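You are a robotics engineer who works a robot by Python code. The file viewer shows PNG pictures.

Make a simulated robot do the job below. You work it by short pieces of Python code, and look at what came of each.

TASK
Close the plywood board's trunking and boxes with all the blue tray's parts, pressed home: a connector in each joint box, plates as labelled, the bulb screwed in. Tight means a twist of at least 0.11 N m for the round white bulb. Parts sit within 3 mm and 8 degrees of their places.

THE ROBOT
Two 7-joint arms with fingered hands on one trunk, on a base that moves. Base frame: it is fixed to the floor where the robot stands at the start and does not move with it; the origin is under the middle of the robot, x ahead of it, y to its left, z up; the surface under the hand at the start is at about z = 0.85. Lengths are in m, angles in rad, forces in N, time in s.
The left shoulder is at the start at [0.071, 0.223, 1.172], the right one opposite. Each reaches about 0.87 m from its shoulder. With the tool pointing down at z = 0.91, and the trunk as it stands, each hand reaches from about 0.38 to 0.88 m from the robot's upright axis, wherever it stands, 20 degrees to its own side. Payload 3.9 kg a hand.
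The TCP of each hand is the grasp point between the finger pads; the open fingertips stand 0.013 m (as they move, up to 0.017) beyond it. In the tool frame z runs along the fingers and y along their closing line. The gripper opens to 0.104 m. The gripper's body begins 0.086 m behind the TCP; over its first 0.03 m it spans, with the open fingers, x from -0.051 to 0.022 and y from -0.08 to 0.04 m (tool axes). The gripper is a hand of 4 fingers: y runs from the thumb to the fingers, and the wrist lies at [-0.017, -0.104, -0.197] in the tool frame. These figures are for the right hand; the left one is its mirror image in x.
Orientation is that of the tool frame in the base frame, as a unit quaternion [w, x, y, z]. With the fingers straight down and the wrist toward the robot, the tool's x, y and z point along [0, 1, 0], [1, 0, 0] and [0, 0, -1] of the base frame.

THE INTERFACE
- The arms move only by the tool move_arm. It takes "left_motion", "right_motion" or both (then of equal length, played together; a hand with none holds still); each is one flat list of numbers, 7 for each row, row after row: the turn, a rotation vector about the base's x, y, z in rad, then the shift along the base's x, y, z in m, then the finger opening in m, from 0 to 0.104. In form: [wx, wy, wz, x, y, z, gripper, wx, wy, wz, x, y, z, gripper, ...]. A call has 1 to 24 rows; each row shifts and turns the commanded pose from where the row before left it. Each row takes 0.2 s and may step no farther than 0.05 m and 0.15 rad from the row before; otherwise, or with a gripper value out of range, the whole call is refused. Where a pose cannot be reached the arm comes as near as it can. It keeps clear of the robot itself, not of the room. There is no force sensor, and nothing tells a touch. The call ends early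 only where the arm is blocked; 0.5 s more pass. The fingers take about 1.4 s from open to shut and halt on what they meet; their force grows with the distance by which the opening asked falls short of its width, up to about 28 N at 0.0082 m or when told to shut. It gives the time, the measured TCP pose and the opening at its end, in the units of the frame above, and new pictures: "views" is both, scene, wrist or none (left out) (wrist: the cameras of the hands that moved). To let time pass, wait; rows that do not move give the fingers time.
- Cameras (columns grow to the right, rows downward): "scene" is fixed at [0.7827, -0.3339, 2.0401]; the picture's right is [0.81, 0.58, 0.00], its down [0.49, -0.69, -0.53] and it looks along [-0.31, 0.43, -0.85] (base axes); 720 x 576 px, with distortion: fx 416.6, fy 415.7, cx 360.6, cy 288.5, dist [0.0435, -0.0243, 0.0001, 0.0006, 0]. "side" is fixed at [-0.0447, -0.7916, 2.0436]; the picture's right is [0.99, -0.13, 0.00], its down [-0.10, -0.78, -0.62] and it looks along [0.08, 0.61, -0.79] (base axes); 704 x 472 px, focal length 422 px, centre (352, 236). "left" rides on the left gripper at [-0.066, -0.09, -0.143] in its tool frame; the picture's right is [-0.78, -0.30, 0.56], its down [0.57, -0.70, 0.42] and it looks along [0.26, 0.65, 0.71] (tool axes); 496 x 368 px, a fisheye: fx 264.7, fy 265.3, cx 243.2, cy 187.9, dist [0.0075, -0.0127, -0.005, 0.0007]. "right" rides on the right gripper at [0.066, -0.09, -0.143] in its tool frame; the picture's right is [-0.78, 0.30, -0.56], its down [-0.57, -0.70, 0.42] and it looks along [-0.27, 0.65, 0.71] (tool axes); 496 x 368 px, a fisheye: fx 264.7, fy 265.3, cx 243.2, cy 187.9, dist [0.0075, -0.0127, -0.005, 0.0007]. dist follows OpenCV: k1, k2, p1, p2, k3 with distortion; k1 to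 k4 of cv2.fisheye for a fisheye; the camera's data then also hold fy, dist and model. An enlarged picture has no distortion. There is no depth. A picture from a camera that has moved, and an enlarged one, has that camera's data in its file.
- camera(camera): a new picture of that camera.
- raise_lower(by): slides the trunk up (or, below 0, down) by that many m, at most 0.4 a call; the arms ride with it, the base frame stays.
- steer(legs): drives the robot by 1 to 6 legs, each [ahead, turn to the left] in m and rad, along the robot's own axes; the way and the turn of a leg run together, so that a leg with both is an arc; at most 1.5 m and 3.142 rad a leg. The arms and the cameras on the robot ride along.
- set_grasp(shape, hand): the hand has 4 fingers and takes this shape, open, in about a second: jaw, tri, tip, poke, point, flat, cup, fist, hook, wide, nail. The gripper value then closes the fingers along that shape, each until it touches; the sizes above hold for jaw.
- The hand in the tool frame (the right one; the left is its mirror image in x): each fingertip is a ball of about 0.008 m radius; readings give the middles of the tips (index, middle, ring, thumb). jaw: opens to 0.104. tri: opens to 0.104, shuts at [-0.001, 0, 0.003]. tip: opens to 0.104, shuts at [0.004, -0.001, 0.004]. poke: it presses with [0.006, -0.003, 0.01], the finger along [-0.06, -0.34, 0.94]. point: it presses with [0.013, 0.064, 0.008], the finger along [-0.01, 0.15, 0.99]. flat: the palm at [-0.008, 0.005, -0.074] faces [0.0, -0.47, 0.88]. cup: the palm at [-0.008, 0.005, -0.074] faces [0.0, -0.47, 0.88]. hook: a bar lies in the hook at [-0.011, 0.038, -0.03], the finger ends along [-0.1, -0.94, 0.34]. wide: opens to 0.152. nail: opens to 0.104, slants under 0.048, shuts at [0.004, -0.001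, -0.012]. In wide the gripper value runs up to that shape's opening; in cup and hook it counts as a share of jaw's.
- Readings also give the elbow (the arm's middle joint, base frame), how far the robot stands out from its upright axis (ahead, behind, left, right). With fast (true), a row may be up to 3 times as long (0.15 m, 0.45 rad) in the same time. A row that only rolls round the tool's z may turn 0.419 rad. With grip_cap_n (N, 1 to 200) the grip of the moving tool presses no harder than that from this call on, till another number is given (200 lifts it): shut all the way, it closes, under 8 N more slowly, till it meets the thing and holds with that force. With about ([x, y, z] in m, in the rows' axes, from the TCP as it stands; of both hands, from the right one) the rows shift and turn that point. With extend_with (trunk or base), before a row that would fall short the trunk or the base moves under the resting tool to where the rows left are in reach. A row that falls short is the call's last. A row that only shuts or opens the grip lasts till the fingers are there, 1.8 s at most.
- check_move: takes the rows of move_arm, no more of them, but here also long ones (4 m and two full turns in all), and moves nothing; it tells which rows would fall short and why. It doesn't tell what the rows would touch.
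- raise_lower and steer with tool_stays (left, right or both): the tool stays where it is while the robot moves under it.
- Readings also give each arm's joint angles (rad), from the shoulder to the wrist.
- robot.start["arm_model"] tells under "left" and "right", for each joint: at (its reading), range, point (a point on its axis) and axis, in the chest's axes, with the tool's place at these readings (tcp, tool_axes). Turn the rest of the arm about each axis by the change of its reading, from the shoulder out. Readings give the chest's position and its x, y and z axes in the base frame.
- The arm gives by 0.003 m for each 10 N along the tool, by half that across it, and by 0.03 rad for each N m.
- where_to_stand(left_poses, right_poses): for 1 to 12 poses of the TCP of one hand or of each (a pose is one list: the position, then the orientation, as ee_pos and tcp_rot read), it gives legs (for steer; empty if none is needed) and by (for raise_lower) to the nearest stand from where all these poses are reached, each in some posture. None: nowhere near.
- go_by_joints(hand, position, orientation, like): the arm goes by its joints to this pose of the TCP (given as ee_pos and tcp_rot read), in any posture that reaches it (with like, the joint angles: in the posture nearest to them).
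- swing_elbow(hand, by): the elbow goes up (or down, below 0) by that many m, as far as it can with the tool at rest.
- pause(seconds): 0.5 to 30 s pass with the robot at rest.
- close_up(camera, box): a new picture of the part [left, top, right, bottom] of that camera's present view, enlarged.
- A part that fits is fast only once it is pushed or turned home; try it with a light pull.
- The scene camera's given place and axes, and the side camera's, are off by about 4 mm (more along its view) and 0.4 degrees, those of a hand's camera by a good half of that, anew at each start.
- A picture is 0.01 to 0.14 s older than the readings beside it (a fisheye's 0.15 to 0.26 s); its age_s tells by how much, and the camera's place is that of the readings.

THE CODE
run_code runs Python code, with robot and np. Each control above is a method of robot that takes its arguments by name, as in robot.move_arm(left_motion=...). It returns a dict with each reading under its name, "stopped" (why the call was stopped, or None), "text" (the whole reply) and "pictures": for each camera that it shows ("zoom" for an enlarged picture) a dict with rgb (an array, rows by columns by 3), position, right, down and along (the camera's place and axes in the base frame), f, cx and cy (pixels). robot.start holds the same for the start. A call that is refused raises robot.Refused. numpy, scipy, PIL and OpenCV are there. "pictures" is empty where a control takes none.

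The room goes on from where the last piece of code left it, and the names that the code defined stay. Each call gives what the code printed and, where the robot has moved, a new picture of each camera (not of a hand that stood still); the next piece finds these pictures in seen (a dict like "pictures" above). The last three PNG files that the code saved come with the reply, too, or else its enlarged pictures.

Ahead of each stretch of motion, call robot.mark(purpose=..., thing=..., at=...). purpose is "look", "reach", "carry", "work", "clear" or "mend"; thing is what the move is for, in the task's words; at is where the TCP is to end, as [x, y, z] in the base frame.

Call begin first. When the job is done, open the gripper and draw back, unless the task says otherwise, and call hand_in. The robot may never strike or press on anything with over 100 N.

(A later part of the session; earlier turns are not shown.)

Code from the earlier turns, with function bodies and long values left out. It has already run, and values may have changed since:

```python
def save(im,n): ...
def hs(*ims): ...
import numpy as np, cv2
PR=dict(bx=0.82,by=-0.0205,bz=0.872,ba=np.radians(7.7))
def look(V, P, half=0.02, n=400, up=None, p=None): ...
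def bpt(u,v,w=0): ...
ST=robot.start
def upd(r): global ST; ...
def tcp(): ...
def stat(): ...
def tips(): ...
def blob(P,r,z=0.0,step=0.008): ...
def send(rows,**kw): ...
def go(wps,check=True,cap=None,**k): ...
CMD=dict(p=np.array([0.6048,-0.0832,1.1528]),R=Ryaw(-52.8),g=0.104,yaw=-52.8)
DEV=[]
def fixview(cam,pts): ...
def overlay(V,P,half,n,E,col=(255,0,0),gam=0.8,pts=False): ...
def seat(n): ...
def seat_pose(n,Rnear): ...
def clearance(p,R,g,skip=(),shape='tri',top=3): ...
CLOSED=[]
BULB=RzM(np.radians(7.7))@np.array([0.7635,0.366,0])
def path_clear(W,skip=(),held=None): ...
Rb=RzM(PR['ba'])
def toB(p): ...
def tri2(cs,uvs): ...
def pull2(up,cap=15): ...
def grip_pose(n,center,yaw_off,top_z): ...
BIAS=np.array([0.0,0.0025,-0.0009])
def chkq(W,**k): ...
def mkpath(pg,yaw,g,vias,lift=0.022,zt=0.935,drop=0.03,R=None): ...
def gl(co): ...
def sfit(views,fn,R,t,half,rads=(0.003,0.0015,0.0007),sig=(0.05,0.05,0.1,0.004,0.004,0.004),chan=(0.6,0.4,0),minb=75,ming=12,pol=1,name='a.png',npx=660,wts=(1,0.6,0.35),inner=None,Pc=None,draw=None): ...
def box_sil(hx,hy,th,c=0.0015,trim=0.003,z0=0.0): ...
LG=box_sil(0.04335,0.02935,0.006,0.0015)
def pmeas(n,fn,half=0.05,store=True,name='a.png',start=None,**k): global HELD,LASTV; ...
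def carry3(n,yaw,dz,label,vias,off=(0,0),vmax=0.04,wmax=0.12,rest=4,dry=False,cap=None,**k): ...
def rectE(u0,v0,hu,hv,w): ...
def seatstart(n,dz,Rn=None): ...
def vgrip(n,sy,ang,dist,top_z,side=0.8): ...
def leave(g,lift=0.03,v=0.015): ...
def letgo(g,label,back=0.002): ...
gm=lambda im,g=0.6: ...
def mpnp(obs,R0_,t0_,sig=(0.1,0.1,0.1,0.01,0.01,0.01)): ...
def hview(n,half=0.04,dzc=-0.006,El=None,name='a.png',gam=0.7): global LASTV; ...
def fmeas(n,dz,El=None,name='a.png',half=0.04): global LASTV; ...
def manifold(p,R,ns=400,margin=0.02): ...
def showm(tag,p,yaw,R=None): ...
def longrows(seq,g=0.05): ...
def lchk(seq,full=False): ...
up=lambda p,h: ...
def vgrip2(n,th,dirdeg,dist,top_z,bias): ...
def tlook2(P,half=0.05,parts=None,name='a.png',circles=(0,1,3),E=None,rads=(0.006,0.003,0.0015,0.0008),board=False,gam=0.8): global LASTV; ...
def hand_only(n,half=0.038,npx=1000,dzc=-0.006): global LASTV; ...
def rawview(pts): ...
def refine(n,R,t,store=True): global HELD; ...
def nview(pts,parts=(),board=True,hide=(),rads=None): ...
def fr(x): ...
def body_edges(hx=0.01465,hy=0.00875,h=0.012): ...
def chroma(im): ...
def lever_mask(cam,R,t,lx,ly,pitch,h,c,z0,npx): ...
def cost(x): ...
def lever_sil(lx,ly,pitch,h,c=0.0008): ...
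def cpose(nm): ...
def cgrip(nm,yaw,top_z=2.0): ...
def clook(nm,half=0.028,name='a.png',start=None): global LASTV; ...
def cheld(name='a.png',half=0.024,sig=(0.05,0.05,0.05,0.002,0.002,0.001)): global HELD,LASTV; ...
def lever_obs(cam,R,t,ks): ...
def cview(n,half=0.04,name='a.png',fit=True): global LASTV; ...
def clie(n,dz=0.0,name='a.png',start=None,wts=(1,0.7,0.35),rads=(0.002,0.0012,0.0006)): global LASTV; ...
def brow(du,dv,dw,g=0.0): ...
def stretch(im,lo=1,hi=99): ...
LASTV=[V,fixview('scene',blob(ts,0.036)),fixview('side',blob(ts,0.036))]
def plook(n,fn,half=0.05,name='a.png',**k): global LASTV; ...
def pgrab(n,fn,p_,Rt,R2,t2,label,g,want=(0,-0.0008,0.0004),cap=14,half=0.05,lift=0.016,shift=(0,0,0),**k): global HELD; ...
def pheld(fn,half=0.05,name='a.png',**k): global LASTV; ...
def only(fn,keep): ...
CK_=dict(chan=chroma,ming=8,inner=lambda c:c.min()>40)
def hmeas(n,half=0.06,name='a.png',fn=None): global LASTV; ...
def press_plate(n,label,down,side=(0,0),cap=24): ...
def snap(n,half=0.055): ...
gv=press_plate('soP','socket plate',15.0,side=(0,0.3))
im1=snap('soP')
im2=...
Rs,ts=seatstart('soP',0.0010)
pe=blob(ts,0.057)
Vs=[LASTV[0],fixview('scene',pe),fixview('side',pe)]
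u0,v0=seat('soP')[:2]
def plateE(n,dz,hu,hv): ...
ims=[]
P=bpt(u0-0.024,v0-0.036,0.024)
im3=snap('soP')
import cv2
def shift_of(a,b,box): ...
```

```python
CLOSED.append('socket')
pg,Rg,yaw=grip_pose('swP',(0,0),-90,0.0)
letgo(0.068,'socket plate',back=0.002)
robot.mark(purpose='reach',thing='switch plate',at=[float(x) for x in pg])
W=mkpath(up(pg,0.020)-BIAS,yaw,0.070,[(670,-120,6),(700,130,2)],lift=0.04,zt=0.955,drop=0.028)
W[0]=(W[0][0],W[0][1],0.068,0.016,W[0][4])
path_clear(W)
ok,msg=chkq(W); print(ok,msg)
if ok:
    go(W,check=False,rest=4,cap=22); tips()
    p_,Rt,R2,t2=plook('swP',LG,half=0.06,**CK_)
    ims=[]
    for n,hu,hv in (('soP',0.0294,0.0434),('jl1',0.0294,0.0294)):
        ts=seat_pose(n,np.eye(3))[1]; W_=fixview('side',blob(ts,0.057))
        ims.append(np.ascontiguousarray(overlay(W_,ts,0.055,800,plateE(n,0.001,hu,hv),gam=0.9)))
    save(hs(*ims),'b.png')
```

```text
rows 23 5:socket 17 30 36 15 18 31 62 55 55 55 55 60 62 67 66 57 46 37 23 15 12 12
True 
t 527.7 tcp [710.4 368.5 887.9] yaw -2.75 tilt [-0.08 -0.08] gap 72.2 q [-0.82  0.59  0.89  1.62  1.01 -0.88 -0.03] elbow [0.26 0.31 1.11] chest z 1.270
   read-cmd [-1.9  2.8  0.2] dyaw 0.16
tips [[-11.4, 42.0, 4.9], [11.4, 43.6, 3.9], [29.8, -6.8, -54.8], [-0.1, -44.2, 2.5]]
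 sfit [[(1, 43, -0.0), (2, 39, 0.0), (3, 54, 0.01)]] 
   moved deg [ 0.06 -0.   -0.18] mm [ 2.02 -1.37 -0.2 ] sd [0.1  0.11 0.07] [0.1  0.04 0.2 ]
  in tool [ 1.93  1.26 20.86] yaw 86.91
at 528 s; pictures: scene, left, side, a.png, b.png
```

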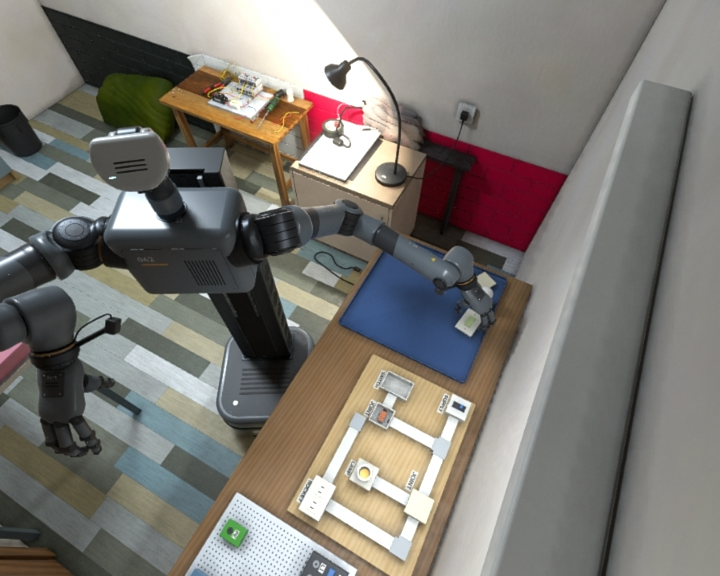

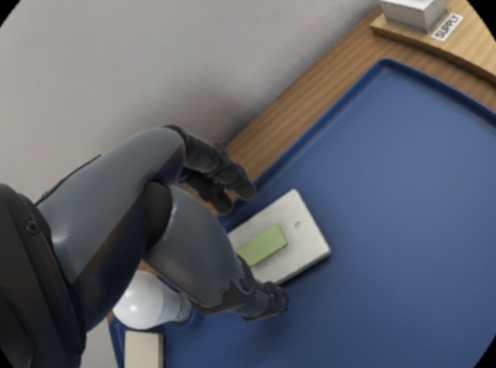

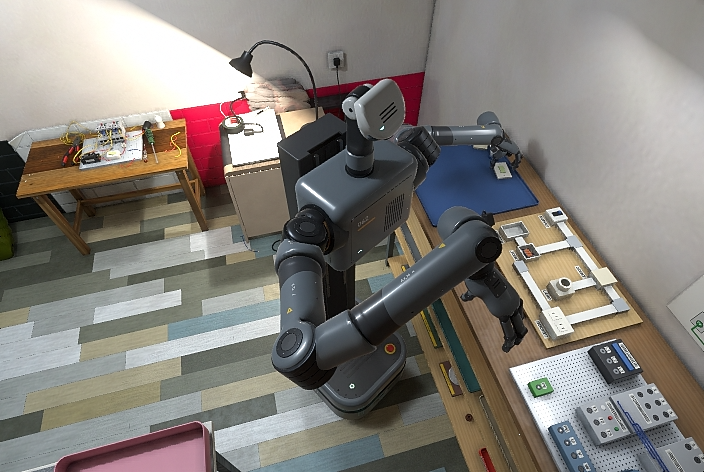

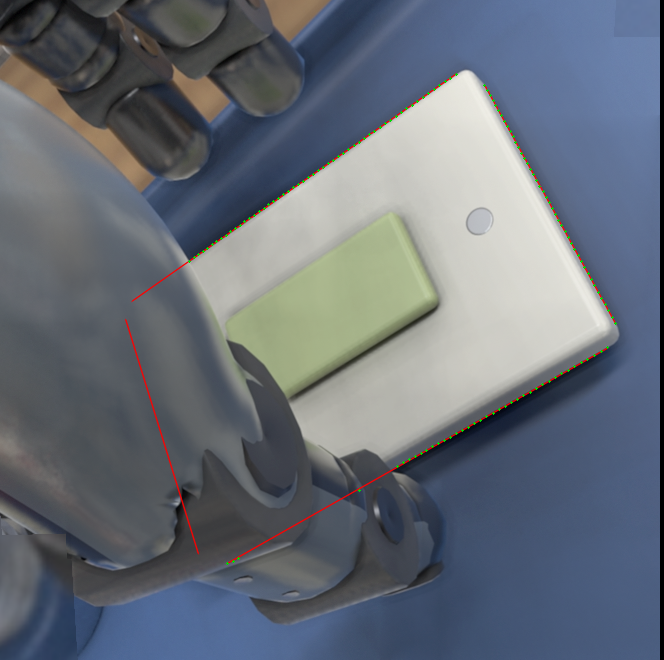

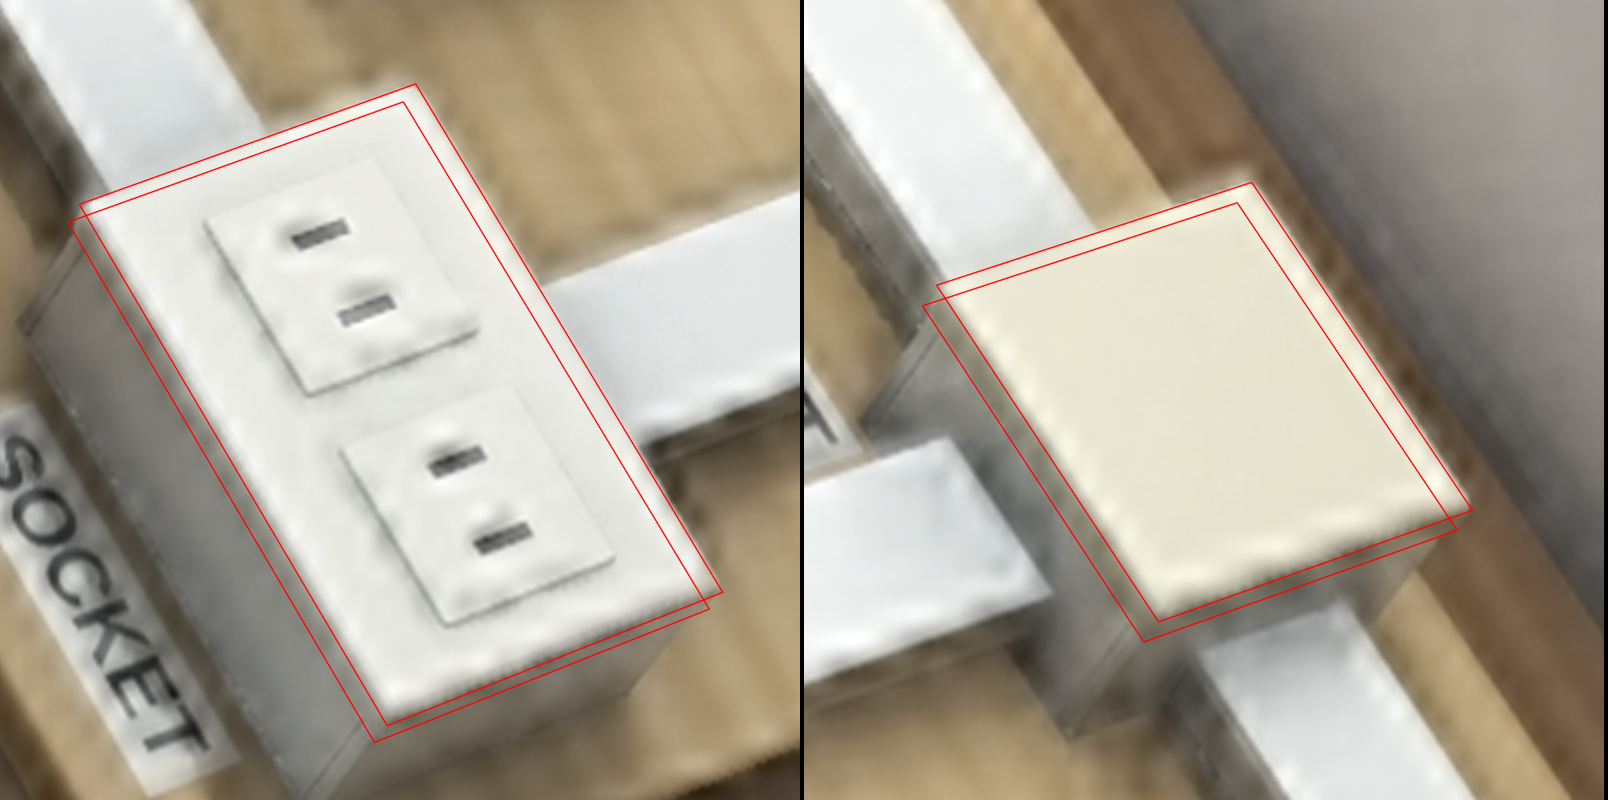

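```python
H2=pgrab('swP',LG,p_,Rt,R2,t2,'switch plate',0.070,want=(0,-0.0004,0.0004),half=0.06,**CK_)
```

```text
t 528.9 tcp [711.6 368.5 868.2] yaw -2.92 tilt [-0.01 -0.32] gap 71.6 q [-0.78  0.59  0.86  1.56  1.01 -0.84 -0.06] elbow [0.27 0.31 1.11] chest z 1.270
   read-cmd [-2.4  0.9  0.9] dyaw 0.00
t 530.9 tcp [712.2 370.5 867.7] yaw -2.92 tilt [-0.16  0.  ] gap 51.4 q [-0.78  0.59  0.86  1.56  1.01 -0.84 -0.06] elbow [0.27 0.31 1.11] chest z 1.271
tips [[-9.9, 31.7, 4.7], [11.5, 32.0, 3.9], [30.1, -6.5, -61.9], [0.0, -37.5, 2.9]]
t 533.0 tcp [712.2 369.6 882.7] yaw -2.92 tilt [0. 0.] gap 51.3 q [-0.82  0.6   0.87  1.6   1.02 -0.86 -0.03] elbow [0.27 0.31 1.12] chest z 1.271
   read-cmd [-1.8  2.  -0.6] dyaw 0.00
tips [[-9.9, 31.7, 4.7], [11.5, 32.0, 3.9], [30.3, -5.2, -63.8], [0.0, -37.5, 2.9]]
 sfit [[(1, 43, -0.0), (2, 30, -0.01), (3, 34, 0.0)]] 
   moved deg [ 0.4  -0.23  0.43] mm [-1.3   0.01  0.23] sd [0.23 0.44 0.11] [0.29 0.07 0.59]
  in hand [-0.06 -1.7   0.17] was [ 0.  -0.4  0.4] deg [-0.21  0.41 -0.43]
at 533 s; pictures: scene, left, side, a.png
```

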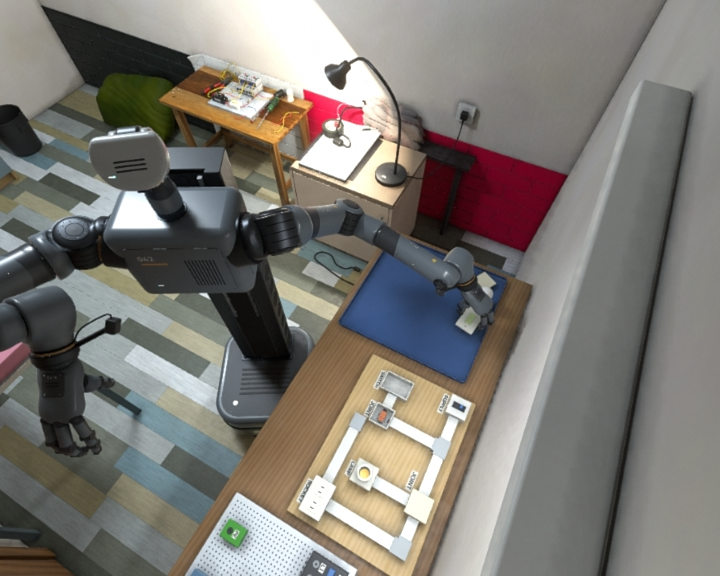

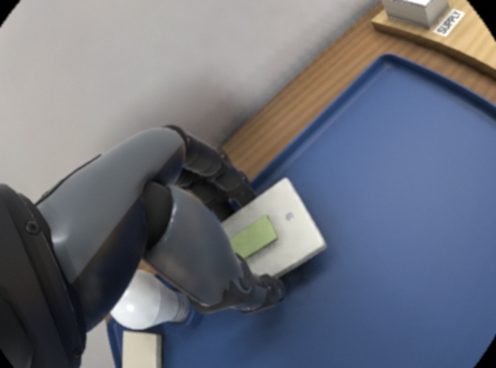

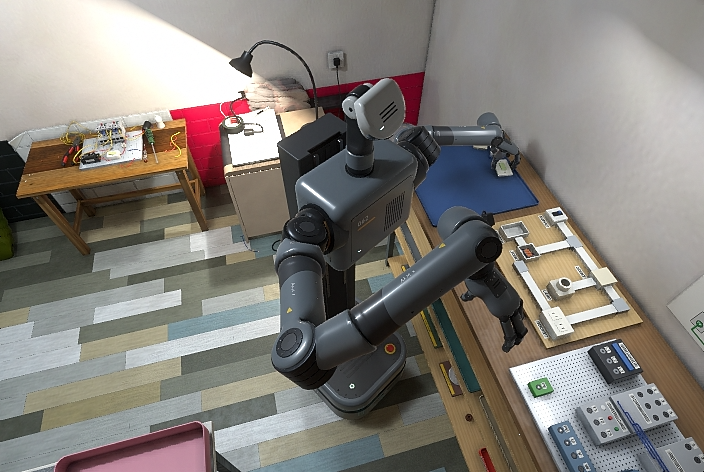

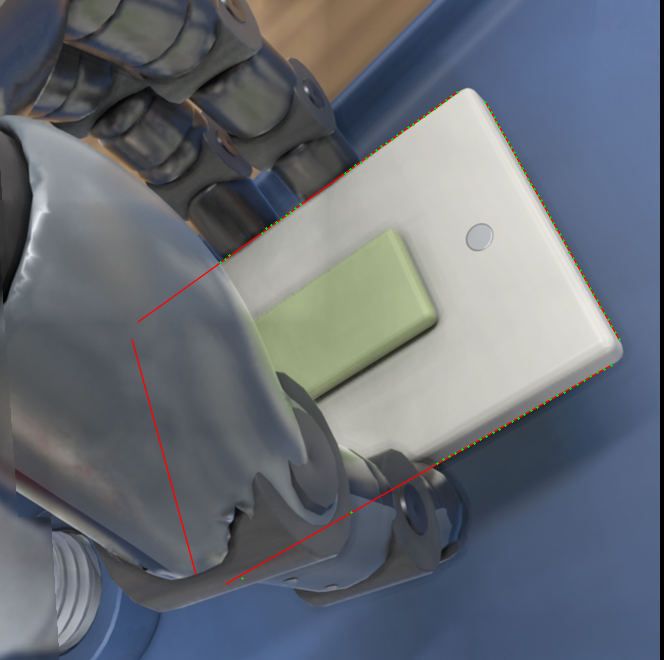

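```python
HELD=H2
ok=carry3('swP',-82.3,0.0105,'switch plate on the switch box',[(690,260,-25),(660,140,-62)],zt=0.945,drop=0.03,lift=0.025,off=(0.0015,0.0005))
if ok: R,t=hmeas('swP',fn=LG)
```

```text
rows 16 18 35 51 67 72 66 66 61 48 40 37 31 17 8:switch 5:switch 5:switch
t 537.3 tcp [640.1  48.9 907.3] yaw -82.66 tilt [0.21 0.36] gap 51.1 q [-0.7   0.78  0.61  2.02  1.48 -1.19 -0.84] elbow [0.32 0.3  1.12] chest z 1.270
   read-cmd [-1.5  1.1  0.2] dyaw -0.10
tips [[-9.9, 31.7, 4.7], [11.5, 32.0, 3.9], [30.3, -5.2, -63.8], [0.0, -37.5, 2.9]]
L194 206 med 0.032 d [-0.99 -0.71  1.88  1.37  0.5  -2.21]
L194 seen-cmd [-1.62  1.99  0.63] rot [ 1.1 -1.9 -0.5]
  swP off seat (u,v,w) mm [-0.18  0.21 12.03] rot (u,v,w) deg [ 0.05 -0.12 -0.03]
at 537 s; pictures: scene, left, side, a.png
```

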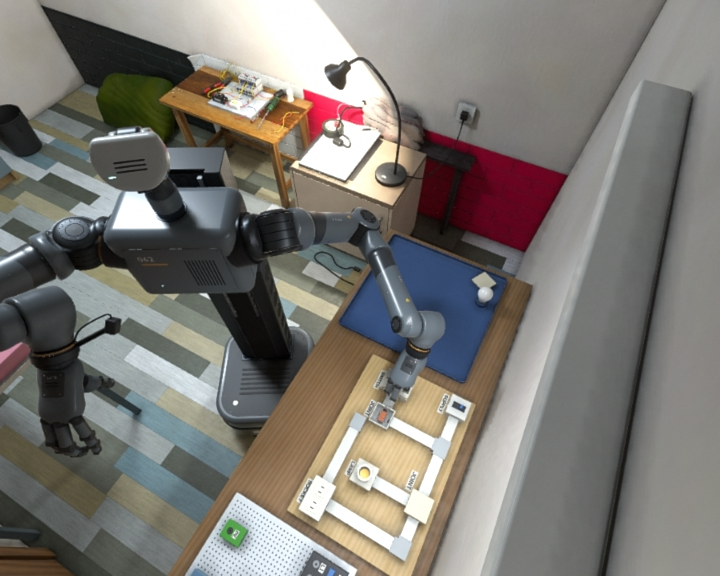

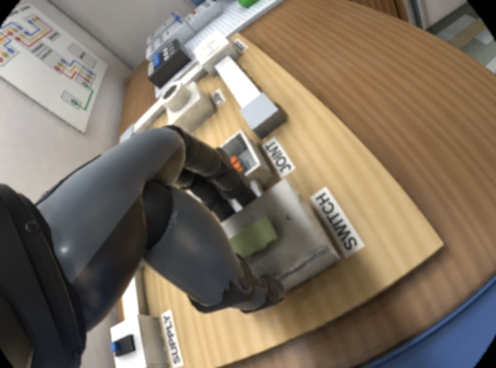

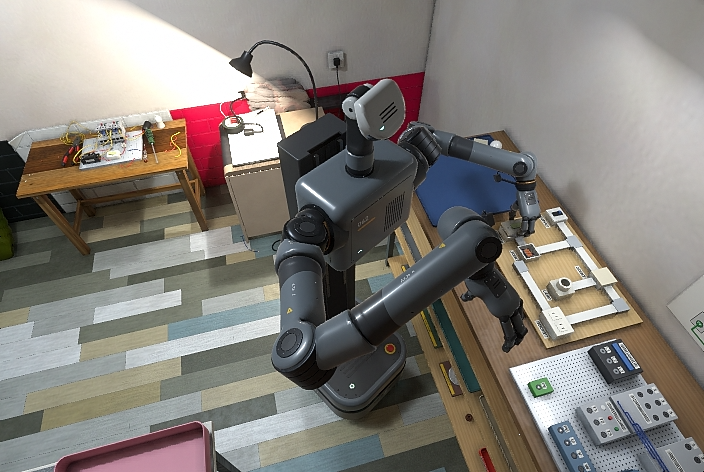

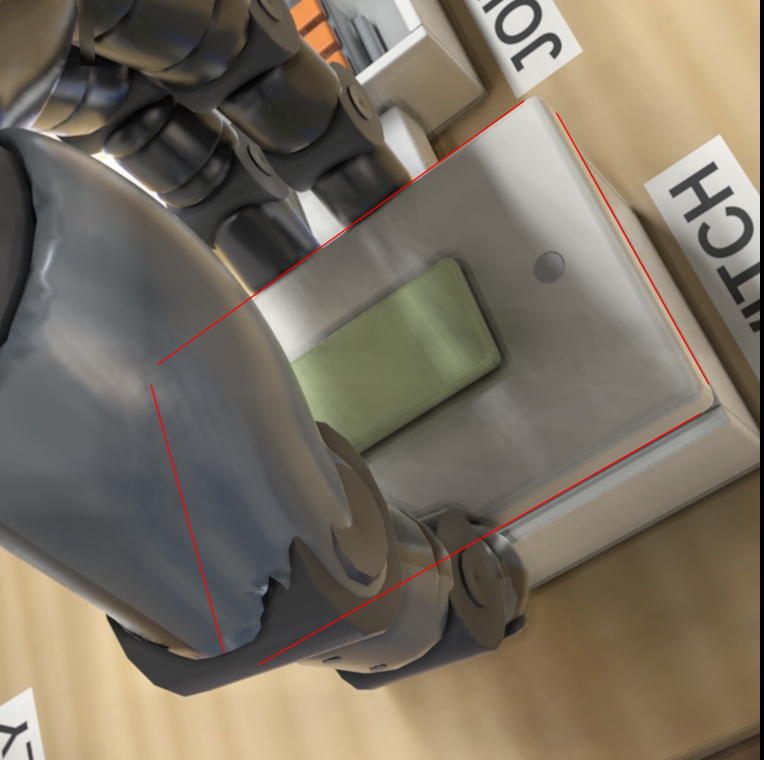

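```python
r0=tcp().copy()
send([brow(0.1,-0.1,-2.4),brow(0,0,-2.2)]+[brow(0,0,0)]*3); stat(); print('moved (uvw)',np.round(Rb.T@(tcp()-r0)*1000,2))
R,t=hmeas('swP',fn=LG)
```

```text
t 538.4 tcp [640.  49. 904.] yaw -82.66 tilt [0.09 0.35] gap 51.1 q [-0.7   0.78  0.6   2.01  1.48 -1.19 -0.85] elbow [0.33 0.31 1.12] chest z 1.270
moved (uvw) [-0.09  0.11 -3.3 ]
L195 214 med 0.040 d [-0.95 -1.5   2.07  1.55 -0.27 -2.2 ]
L195 seen-cmd [-2.13  1.43  0.84] rot [ 0.8 -2.6 -0.3]
  swP off seat (u,v,w) mm [-0.66 -0.37  7.64] rot (u,v,w) deg [ 0.02 -0.15 -0.02]
at 538 s; pictures: scene, left, side, a.png
```

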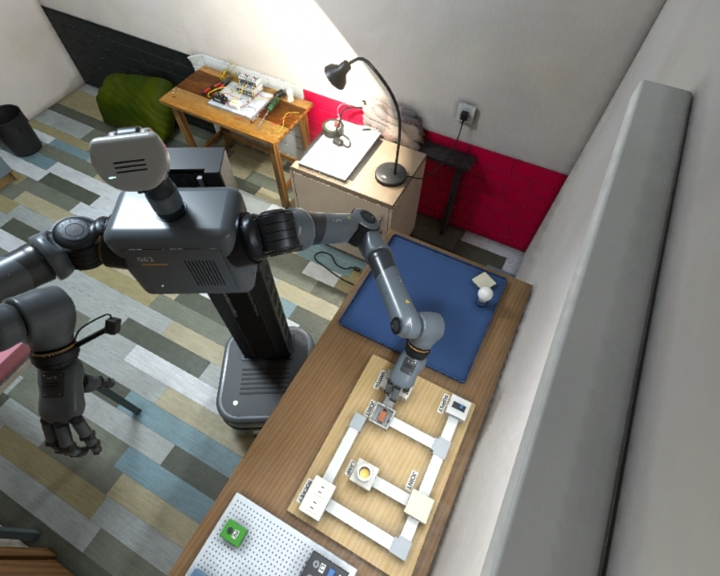

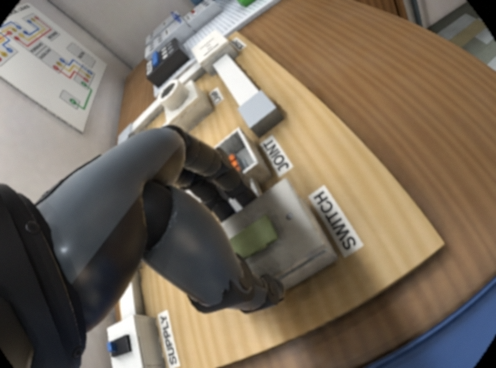

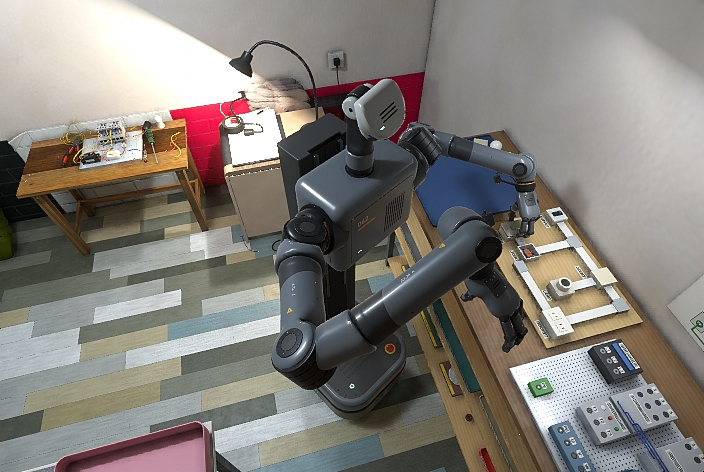

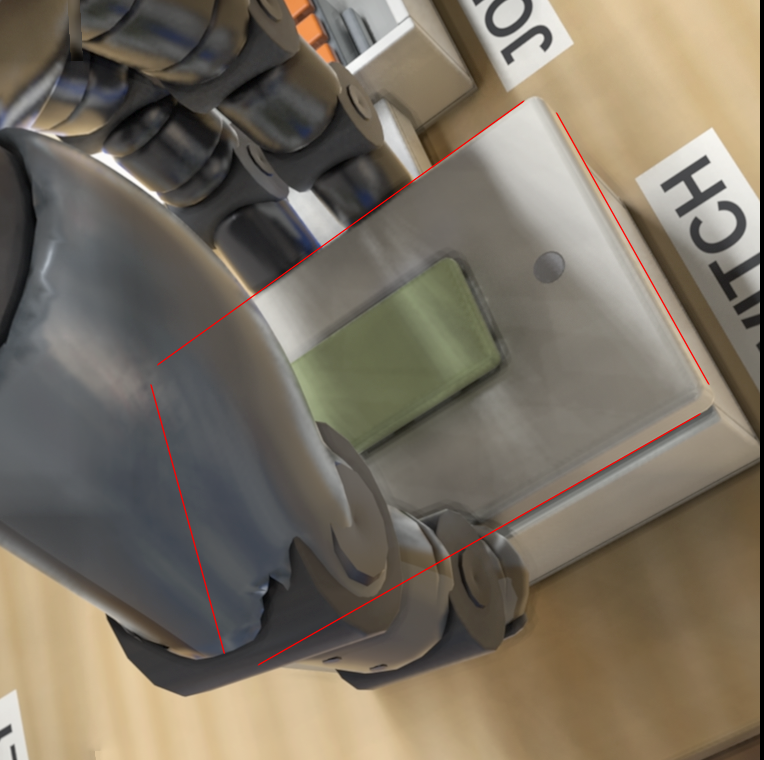

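```python
r0=tcp().copy()
send([brow(0.45,0.25,-0.8),brow(0,0,-1.2),brow(0,0,-1.2)]+[brow(0,0,0)]*3); stat(); print('moved (uvw)',np.round(Rb.T@(tcp()-r0)*1000,2), 'dev',np.round(DEV[-1]*1000,1))
R,t=hmeas('swP',fn=LG)
```

```text
t 539.7 tcp [641.   49.1 901.4] yaw -82.66 tilt [0.09 0.35] gap 51.1 q [-0.7   0.78  0.59  2.    1.47 -1.18 -0.85] elbow [0.33 0.3  1.12] chest z 1.270
moved (uvw) [ 1.   -0.03 -2.6 ] dev [-1.2  1.1  2.1]
L196 211 med 0.042 d [-0.81 -1.24  2.1   1.1  -0.5  -2.09]
L196 seen-cmd [-1.83  1.1   1.11] rot [ 0.8 -2.4 -0.5]
  swP off seat (u,v,w) mm [ 0.05 -0.49  4.71] rot (u,v,w) deg [ 0.03 -0.14 -0.03]
at 540 s; pictures: scene, side, a.png
```

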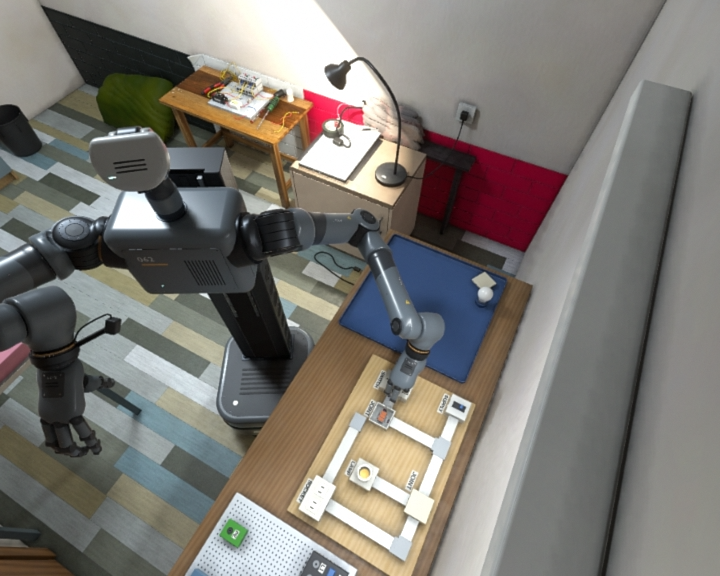

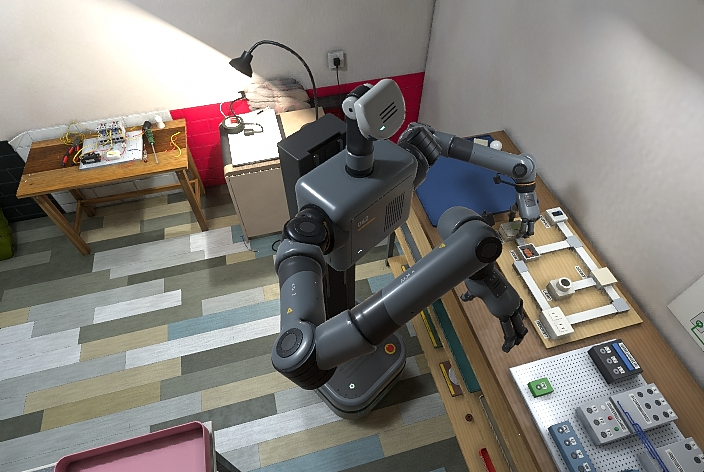

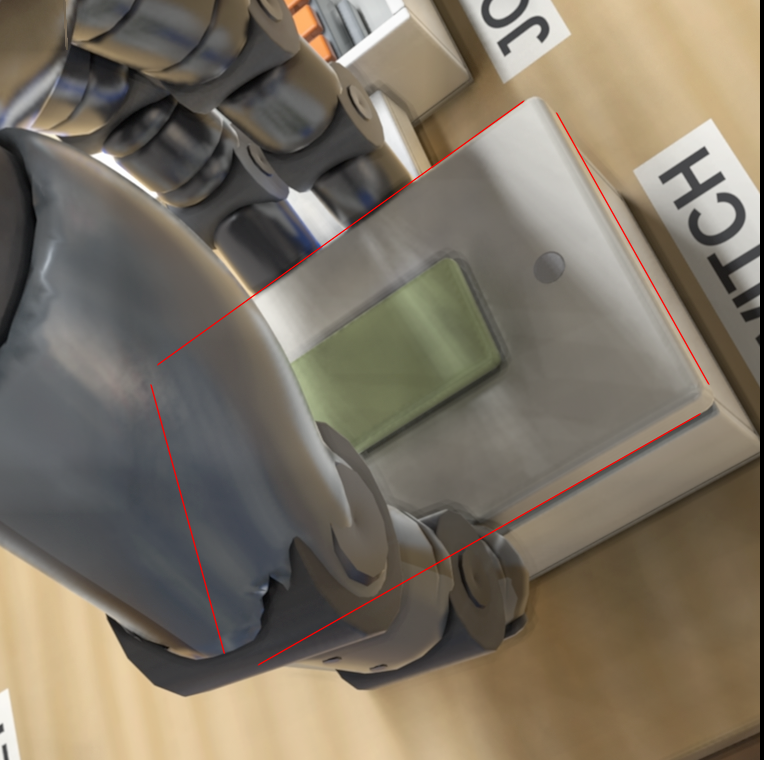

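```python
gv=press_plate('swP','switch plate',14.5,side=(0,0.4))
im1=snap('swP')
if gv>0.008:
    robot.mark(purpose='work',thing='switch plate, light pull to check it',at=[float(x) for x in up(CMD['p'],gv+0.002)])
    pull2(gv+0.0028,cap=15); tips()
    im2=snap('swP'); save(hs(im1[0],im2[0],im1[1],im2[1]),'b.png')
    R,t=hmeas('swP',fn=LG)
```

```text
t 541.4 tcp [640.3  48.8 895.3] yaw -82.66 tilt [ 0.01 -0.11] gap 47.6 q [-0.69  0.78  0.58  1.99  1.47 -1.17 -0.87] elbow [0.33 0.3  1.12] chest z 1.271
tips [[-10.2, 31.4, 4.7], [11.0, 30.9, 2.7], [30.3, -5.2, -63.8], [-0.2, -36.4, 2.1]]
give 10.5
t 542.7 tcp [642.3  48.9 896.5] yaw -82.55 tilt [-0.02  0.34] gap 49.2 q [-0.7   0.78  0.59  2.    1.47 -1.18 -0.86] elbow [0.32 0.3  1.12] chest z 1.270
   give -1.6
tips [[-10.4, 32.1, 3.7], [10.1, 32.5, 3.8], [29.9, -3.7, -65.0], [-0.6, -37.1, 2.7]]
L197 217 med 0.042 d [ 0.61 -2.65  0.51  2.15  0.24 -0.67]
L197 seen-cmd [-1.86  1.01 -0.81] rot [-1.6 -2.2  0.4]
  swP off seat (u,v,w) mm [ 0.   -0.18  1.55] rot (u,v,w) deg [-0.11 -0.11  0.02]
at 543 s; pictures: scene, left, side, b.png, a.png
```

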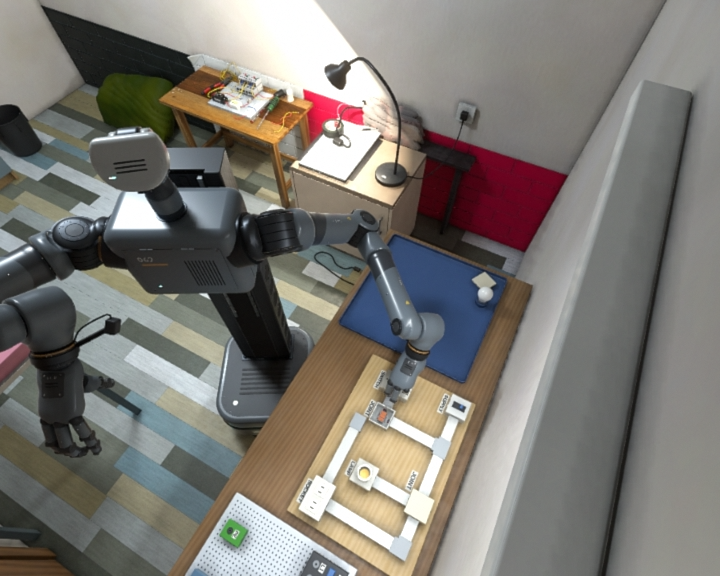

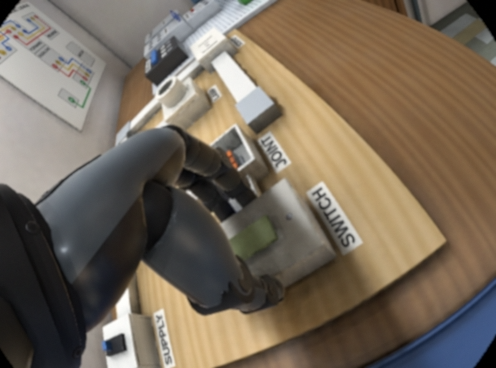

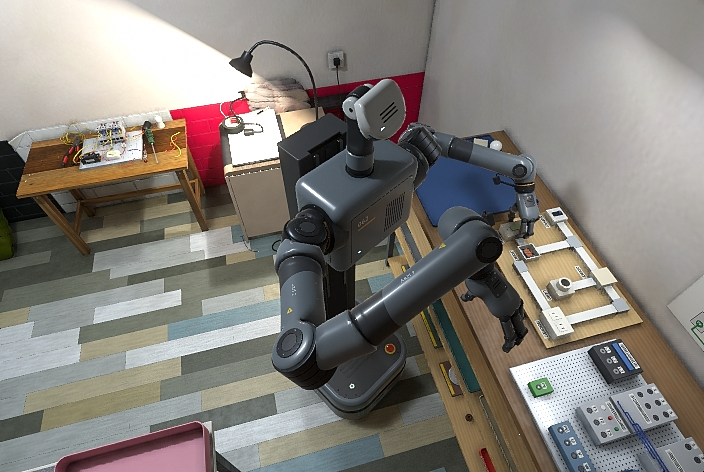

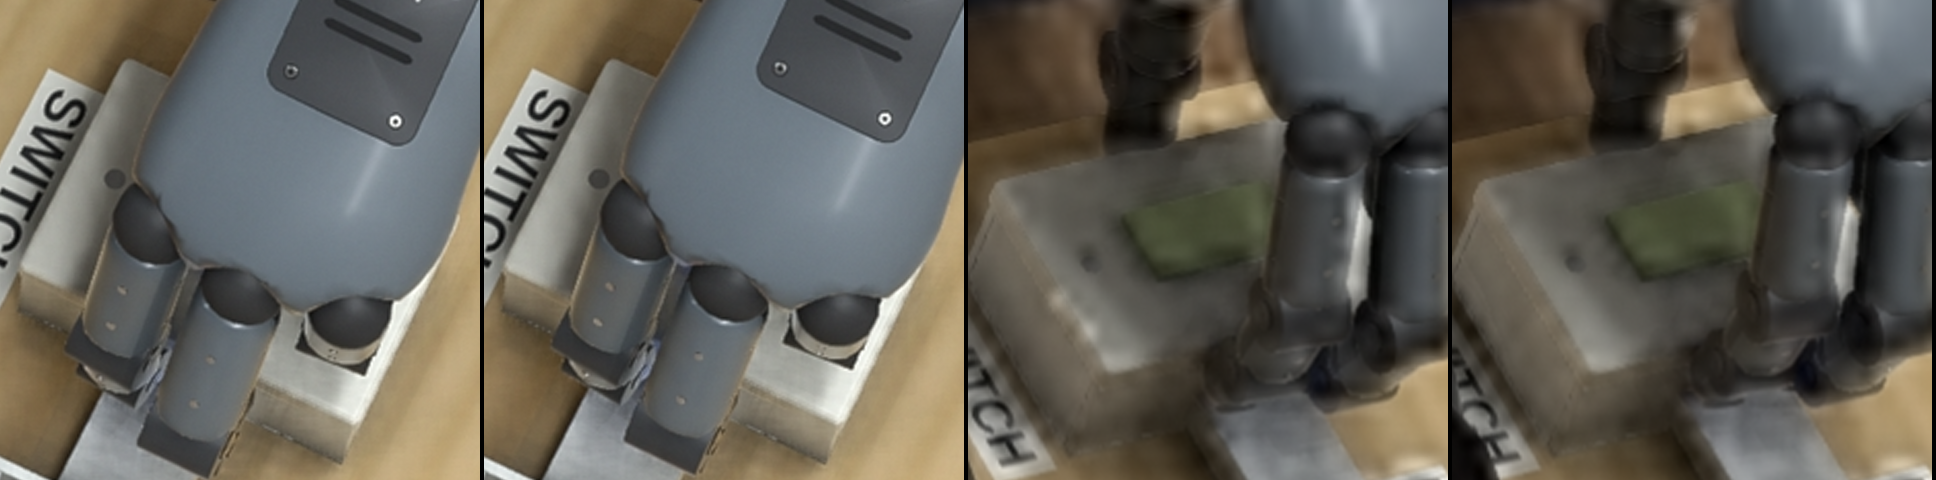

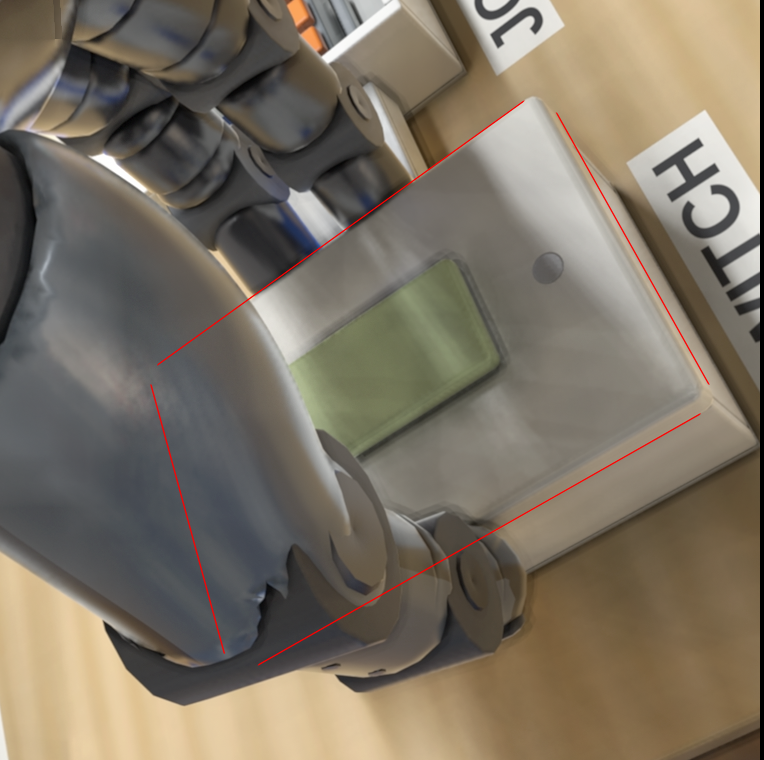

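```python
CLOSED.append('switch')
Pb=np.array([BULB[0],BULB[1],PR['tz']+0.045]); pe=blob(Pb,0.06)
VB=[fixview('scene',pe),fixview('side',pe)]
CB=[];ims=[]
for W_ in VB:
    im,cam=look(W_,Pb,0.06,900,up=(0,0,1)); CB.append(cam); ims.append(im)
save(hs(*ims),'a.png'); print(BULB)
```

```text
[0.7076 0.465  0.    ]
at 543 s; pictures: a.png
```

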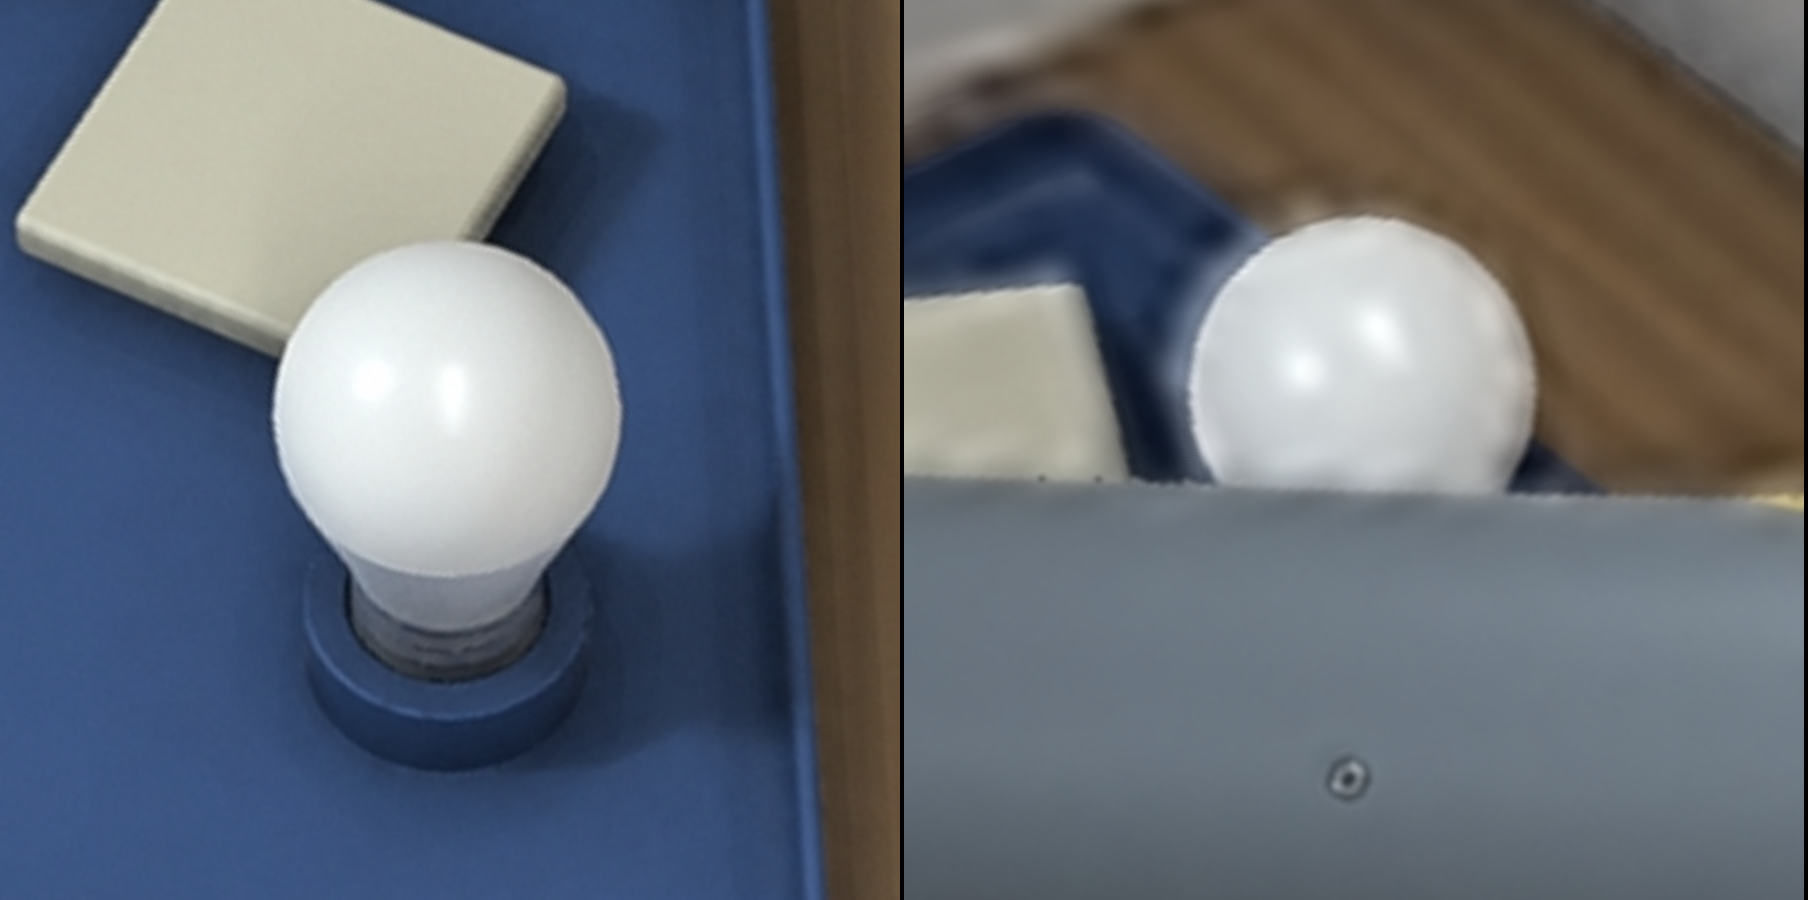

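```python
from scipy.optimize import least_squares
from scipy.ndimage import map_coordinates, gaussian_filter
def circfit(im,c0,r0,angs,win=14,chan=None,pol=1):
    g=(im.astype(float).mean(2) if chan is None else chan(im)); g=gaussian_filter(g,1.2)
    c=np.array(c0,float); r=r0
    for w in (win,win/2,3):
        pts=[]
        for a in angs:
            d=np.array([np.cos(a),np.sin(a)]); s=np.arange(-w,w+0.01,0.25); P=c+(r+s)[:,None]*d
            v=map_coordinates(g,[P[:,1],P[:,0]],order=1); gr=-np.gradient(v,s); gr=gr*pol if pol else abs(gr)
            k=int(np.argmax(gr))
            if gr[k]>2 and 0<k<len(s)-1: pts.append(P[k])
        pts=np.array(pts)
        o=least_squares(lambda x:np.hypot(*(pts-x[:2]).T)-x[2],[c[0],c[1],r],loss='soft_l1',f_scale=0.5); c=o.x[:2]; r=o.x[2]
    return c,r,pts,np.median(abs(o.fun))
c0,r0_,pts0,e0=circfit(ims[0],(447,412),173,np.radians(np.arange(160,381,4)))
c1_,r1_,pts1,e1=circfit(ims[1],(458,388),172,np.radians(np.arange(160,381,4)))
print(c0,r0_,e0,c1_,r1_,e1)
Gc=tri2(CB,[c0,c1_]); print(Gc)
Gc=np.array(Gc[0] if isinstance(Gc,tuple) else Gc)
for cam,r in zip(CB,(r0_,r1_)): print('R mm',r/cam['f']*np.linalg.norm(Gc-cam['position'])*1000)
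print('above tray floor',(Gc[2]-PR['tz'])*1000)
# ring: foot ellipse bottom, top ellipse
for uv in ((447,771),(447,714),(447,683),(447,631),(447,575)):
    cam=CB[0]; d=cam['along']+(uv[0]-cam['cx'])/cam['f']*cam['right']+(uv[1]-cam['cy'])/cam['f']*cam['down']
    out=[]
    for rr in (0.019,0.0135,0.0125):
        # height at which this ray passes at distance rr in front of the axis
        h=np.array([d[0],d[1]]); s=(np.dot(Gc[:2]-cam['position'][:2],h)/np.linalg.norm(h)-rr)/np.linalg.norm(h)
        out.append(round((cam['position'][2]+s*d[2]-PR['tz'])*1000,1))
    print(uv,out)
print('px/mm',cam['f']/np.linalg.norm(Pb-cam['position'])/1000)
```

```text
[446.741  413.6129] 173.64273773781915 0.4683266032687925 [458.1071 390.1771] 173.15313208432673 0.37146636568608926
[0.7074 0.4626 0.9108]
R mm 22.971747639389307
R mm 22.97618675115227
above tray floor 56.75441266072201
(447, 771) [np.float64(-0.2), np.float64(-8.6), np.float64(-10.1)]
(447, 714) [np.float64(13.7), np.float64(5.4), np.float64(4.0)]
(447, 683) [np.float64(21.2), np.float64(13.0), np.float64(11.5)]
(447, 631) [np.float64(33.6), np.float64(25.5), np.float64(24.0)]
(447, 575) [np.float64(46.7), np.float64(38.7), np.float64(37.2)]
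px/mm 7.500000000000001
at 543 s; pictures: none, as the robot has not moved
```

```python
BULB[:2]=Gc[:2]; GLOBE=Gc.copy()
pg,Rg,yaw=grip_pose('jl2',(0,0),-90,0.4)
print(clearance(pg,Rg,0.070,skip=('jl2',)),[clearance(up(pg,h),Rg,0.070,skip=('jl2',))[0] for h in (0.02,0.04,0.06,0.08)])
ph=up(pg,0.085)-BIAS
W=[(up(CMD['p'],0.035),CMD['R'],0.068,0.016,CMD['yaw']),(np.array([0.61,0.25,0.96]),-60,0.070),(np.array([0.60,0.44,0.965]),-34,0.070),(ph+np.array([-0.03,0.003,0.004]),-23,0.070,0.035),(ph,Rg,0.070,0.015,yaw)]
path_clear(W)
ok,msg=chkq(W); print(ok,msg)
```

```text
[(8.6, 'rim'), (15.7, 'bulb'), (21.3, 'ring')] [(15.7, 'bulb'), (15.8, 'bulb'), (17.3, 'bulb'), (19.2, 'bulb')]
rows 19 4:switch 16 26 32 40 69 81 102 132 111 82 50 27 19 20 22 18 19 19
True
at 543 s; pictures: scene, side
```

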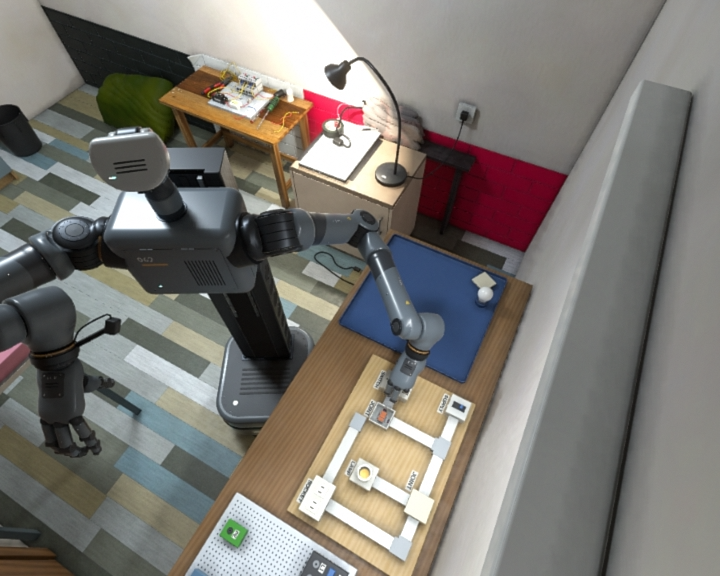

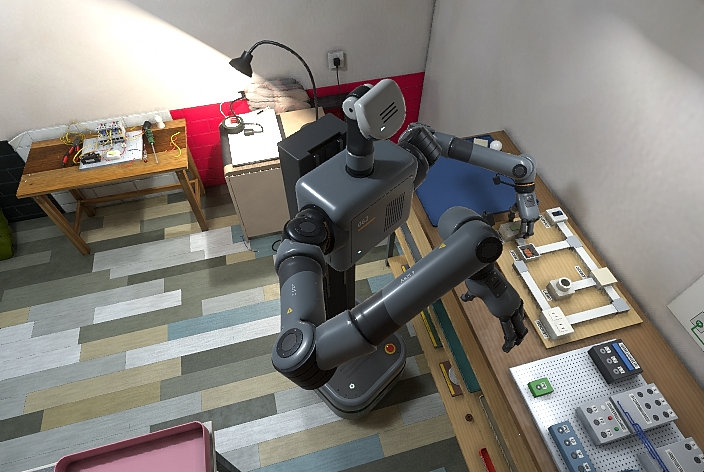

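```python
letgo(0.068,'switch plate',back=0.002)
W[0]=(up(CMD['p'],0.037),)+W[0][1:]
robot.mark(purpose='reach',thing='second blank plate',at=[float(x) for x in pg])
go(W,check=True,rest=1,cap=22)
c_before=CMD['p'].copy()
r=robot.raise_lower(by=-0.065); upd(r); print(r['stopped'],'CMD',CMD['p'],'was',c_before,'tcp',tcp(),ST['chest position'])
```

```text
t 548.2 tcp [675.1 535.1 954.3] yaw -21.44 tilt [-0.32  0.06] gap 72.1 q [-0.75  0.95  1.32  0.77  1.48 -1.3  -1.07] elbow [0.35 0.33 1.18] chest z 1.270
   read-cmd [-3.3  2.7  0.9] dyaw -0.08
None CMD [0.6784 0.5324 0.9534] was [0.6784 0.5324 0.9534] tcp [0.675  0.5343 0.8887] [0.0384, -0.0192, 1.2036]
at 550 s; pictures: scene, right, left, side
```

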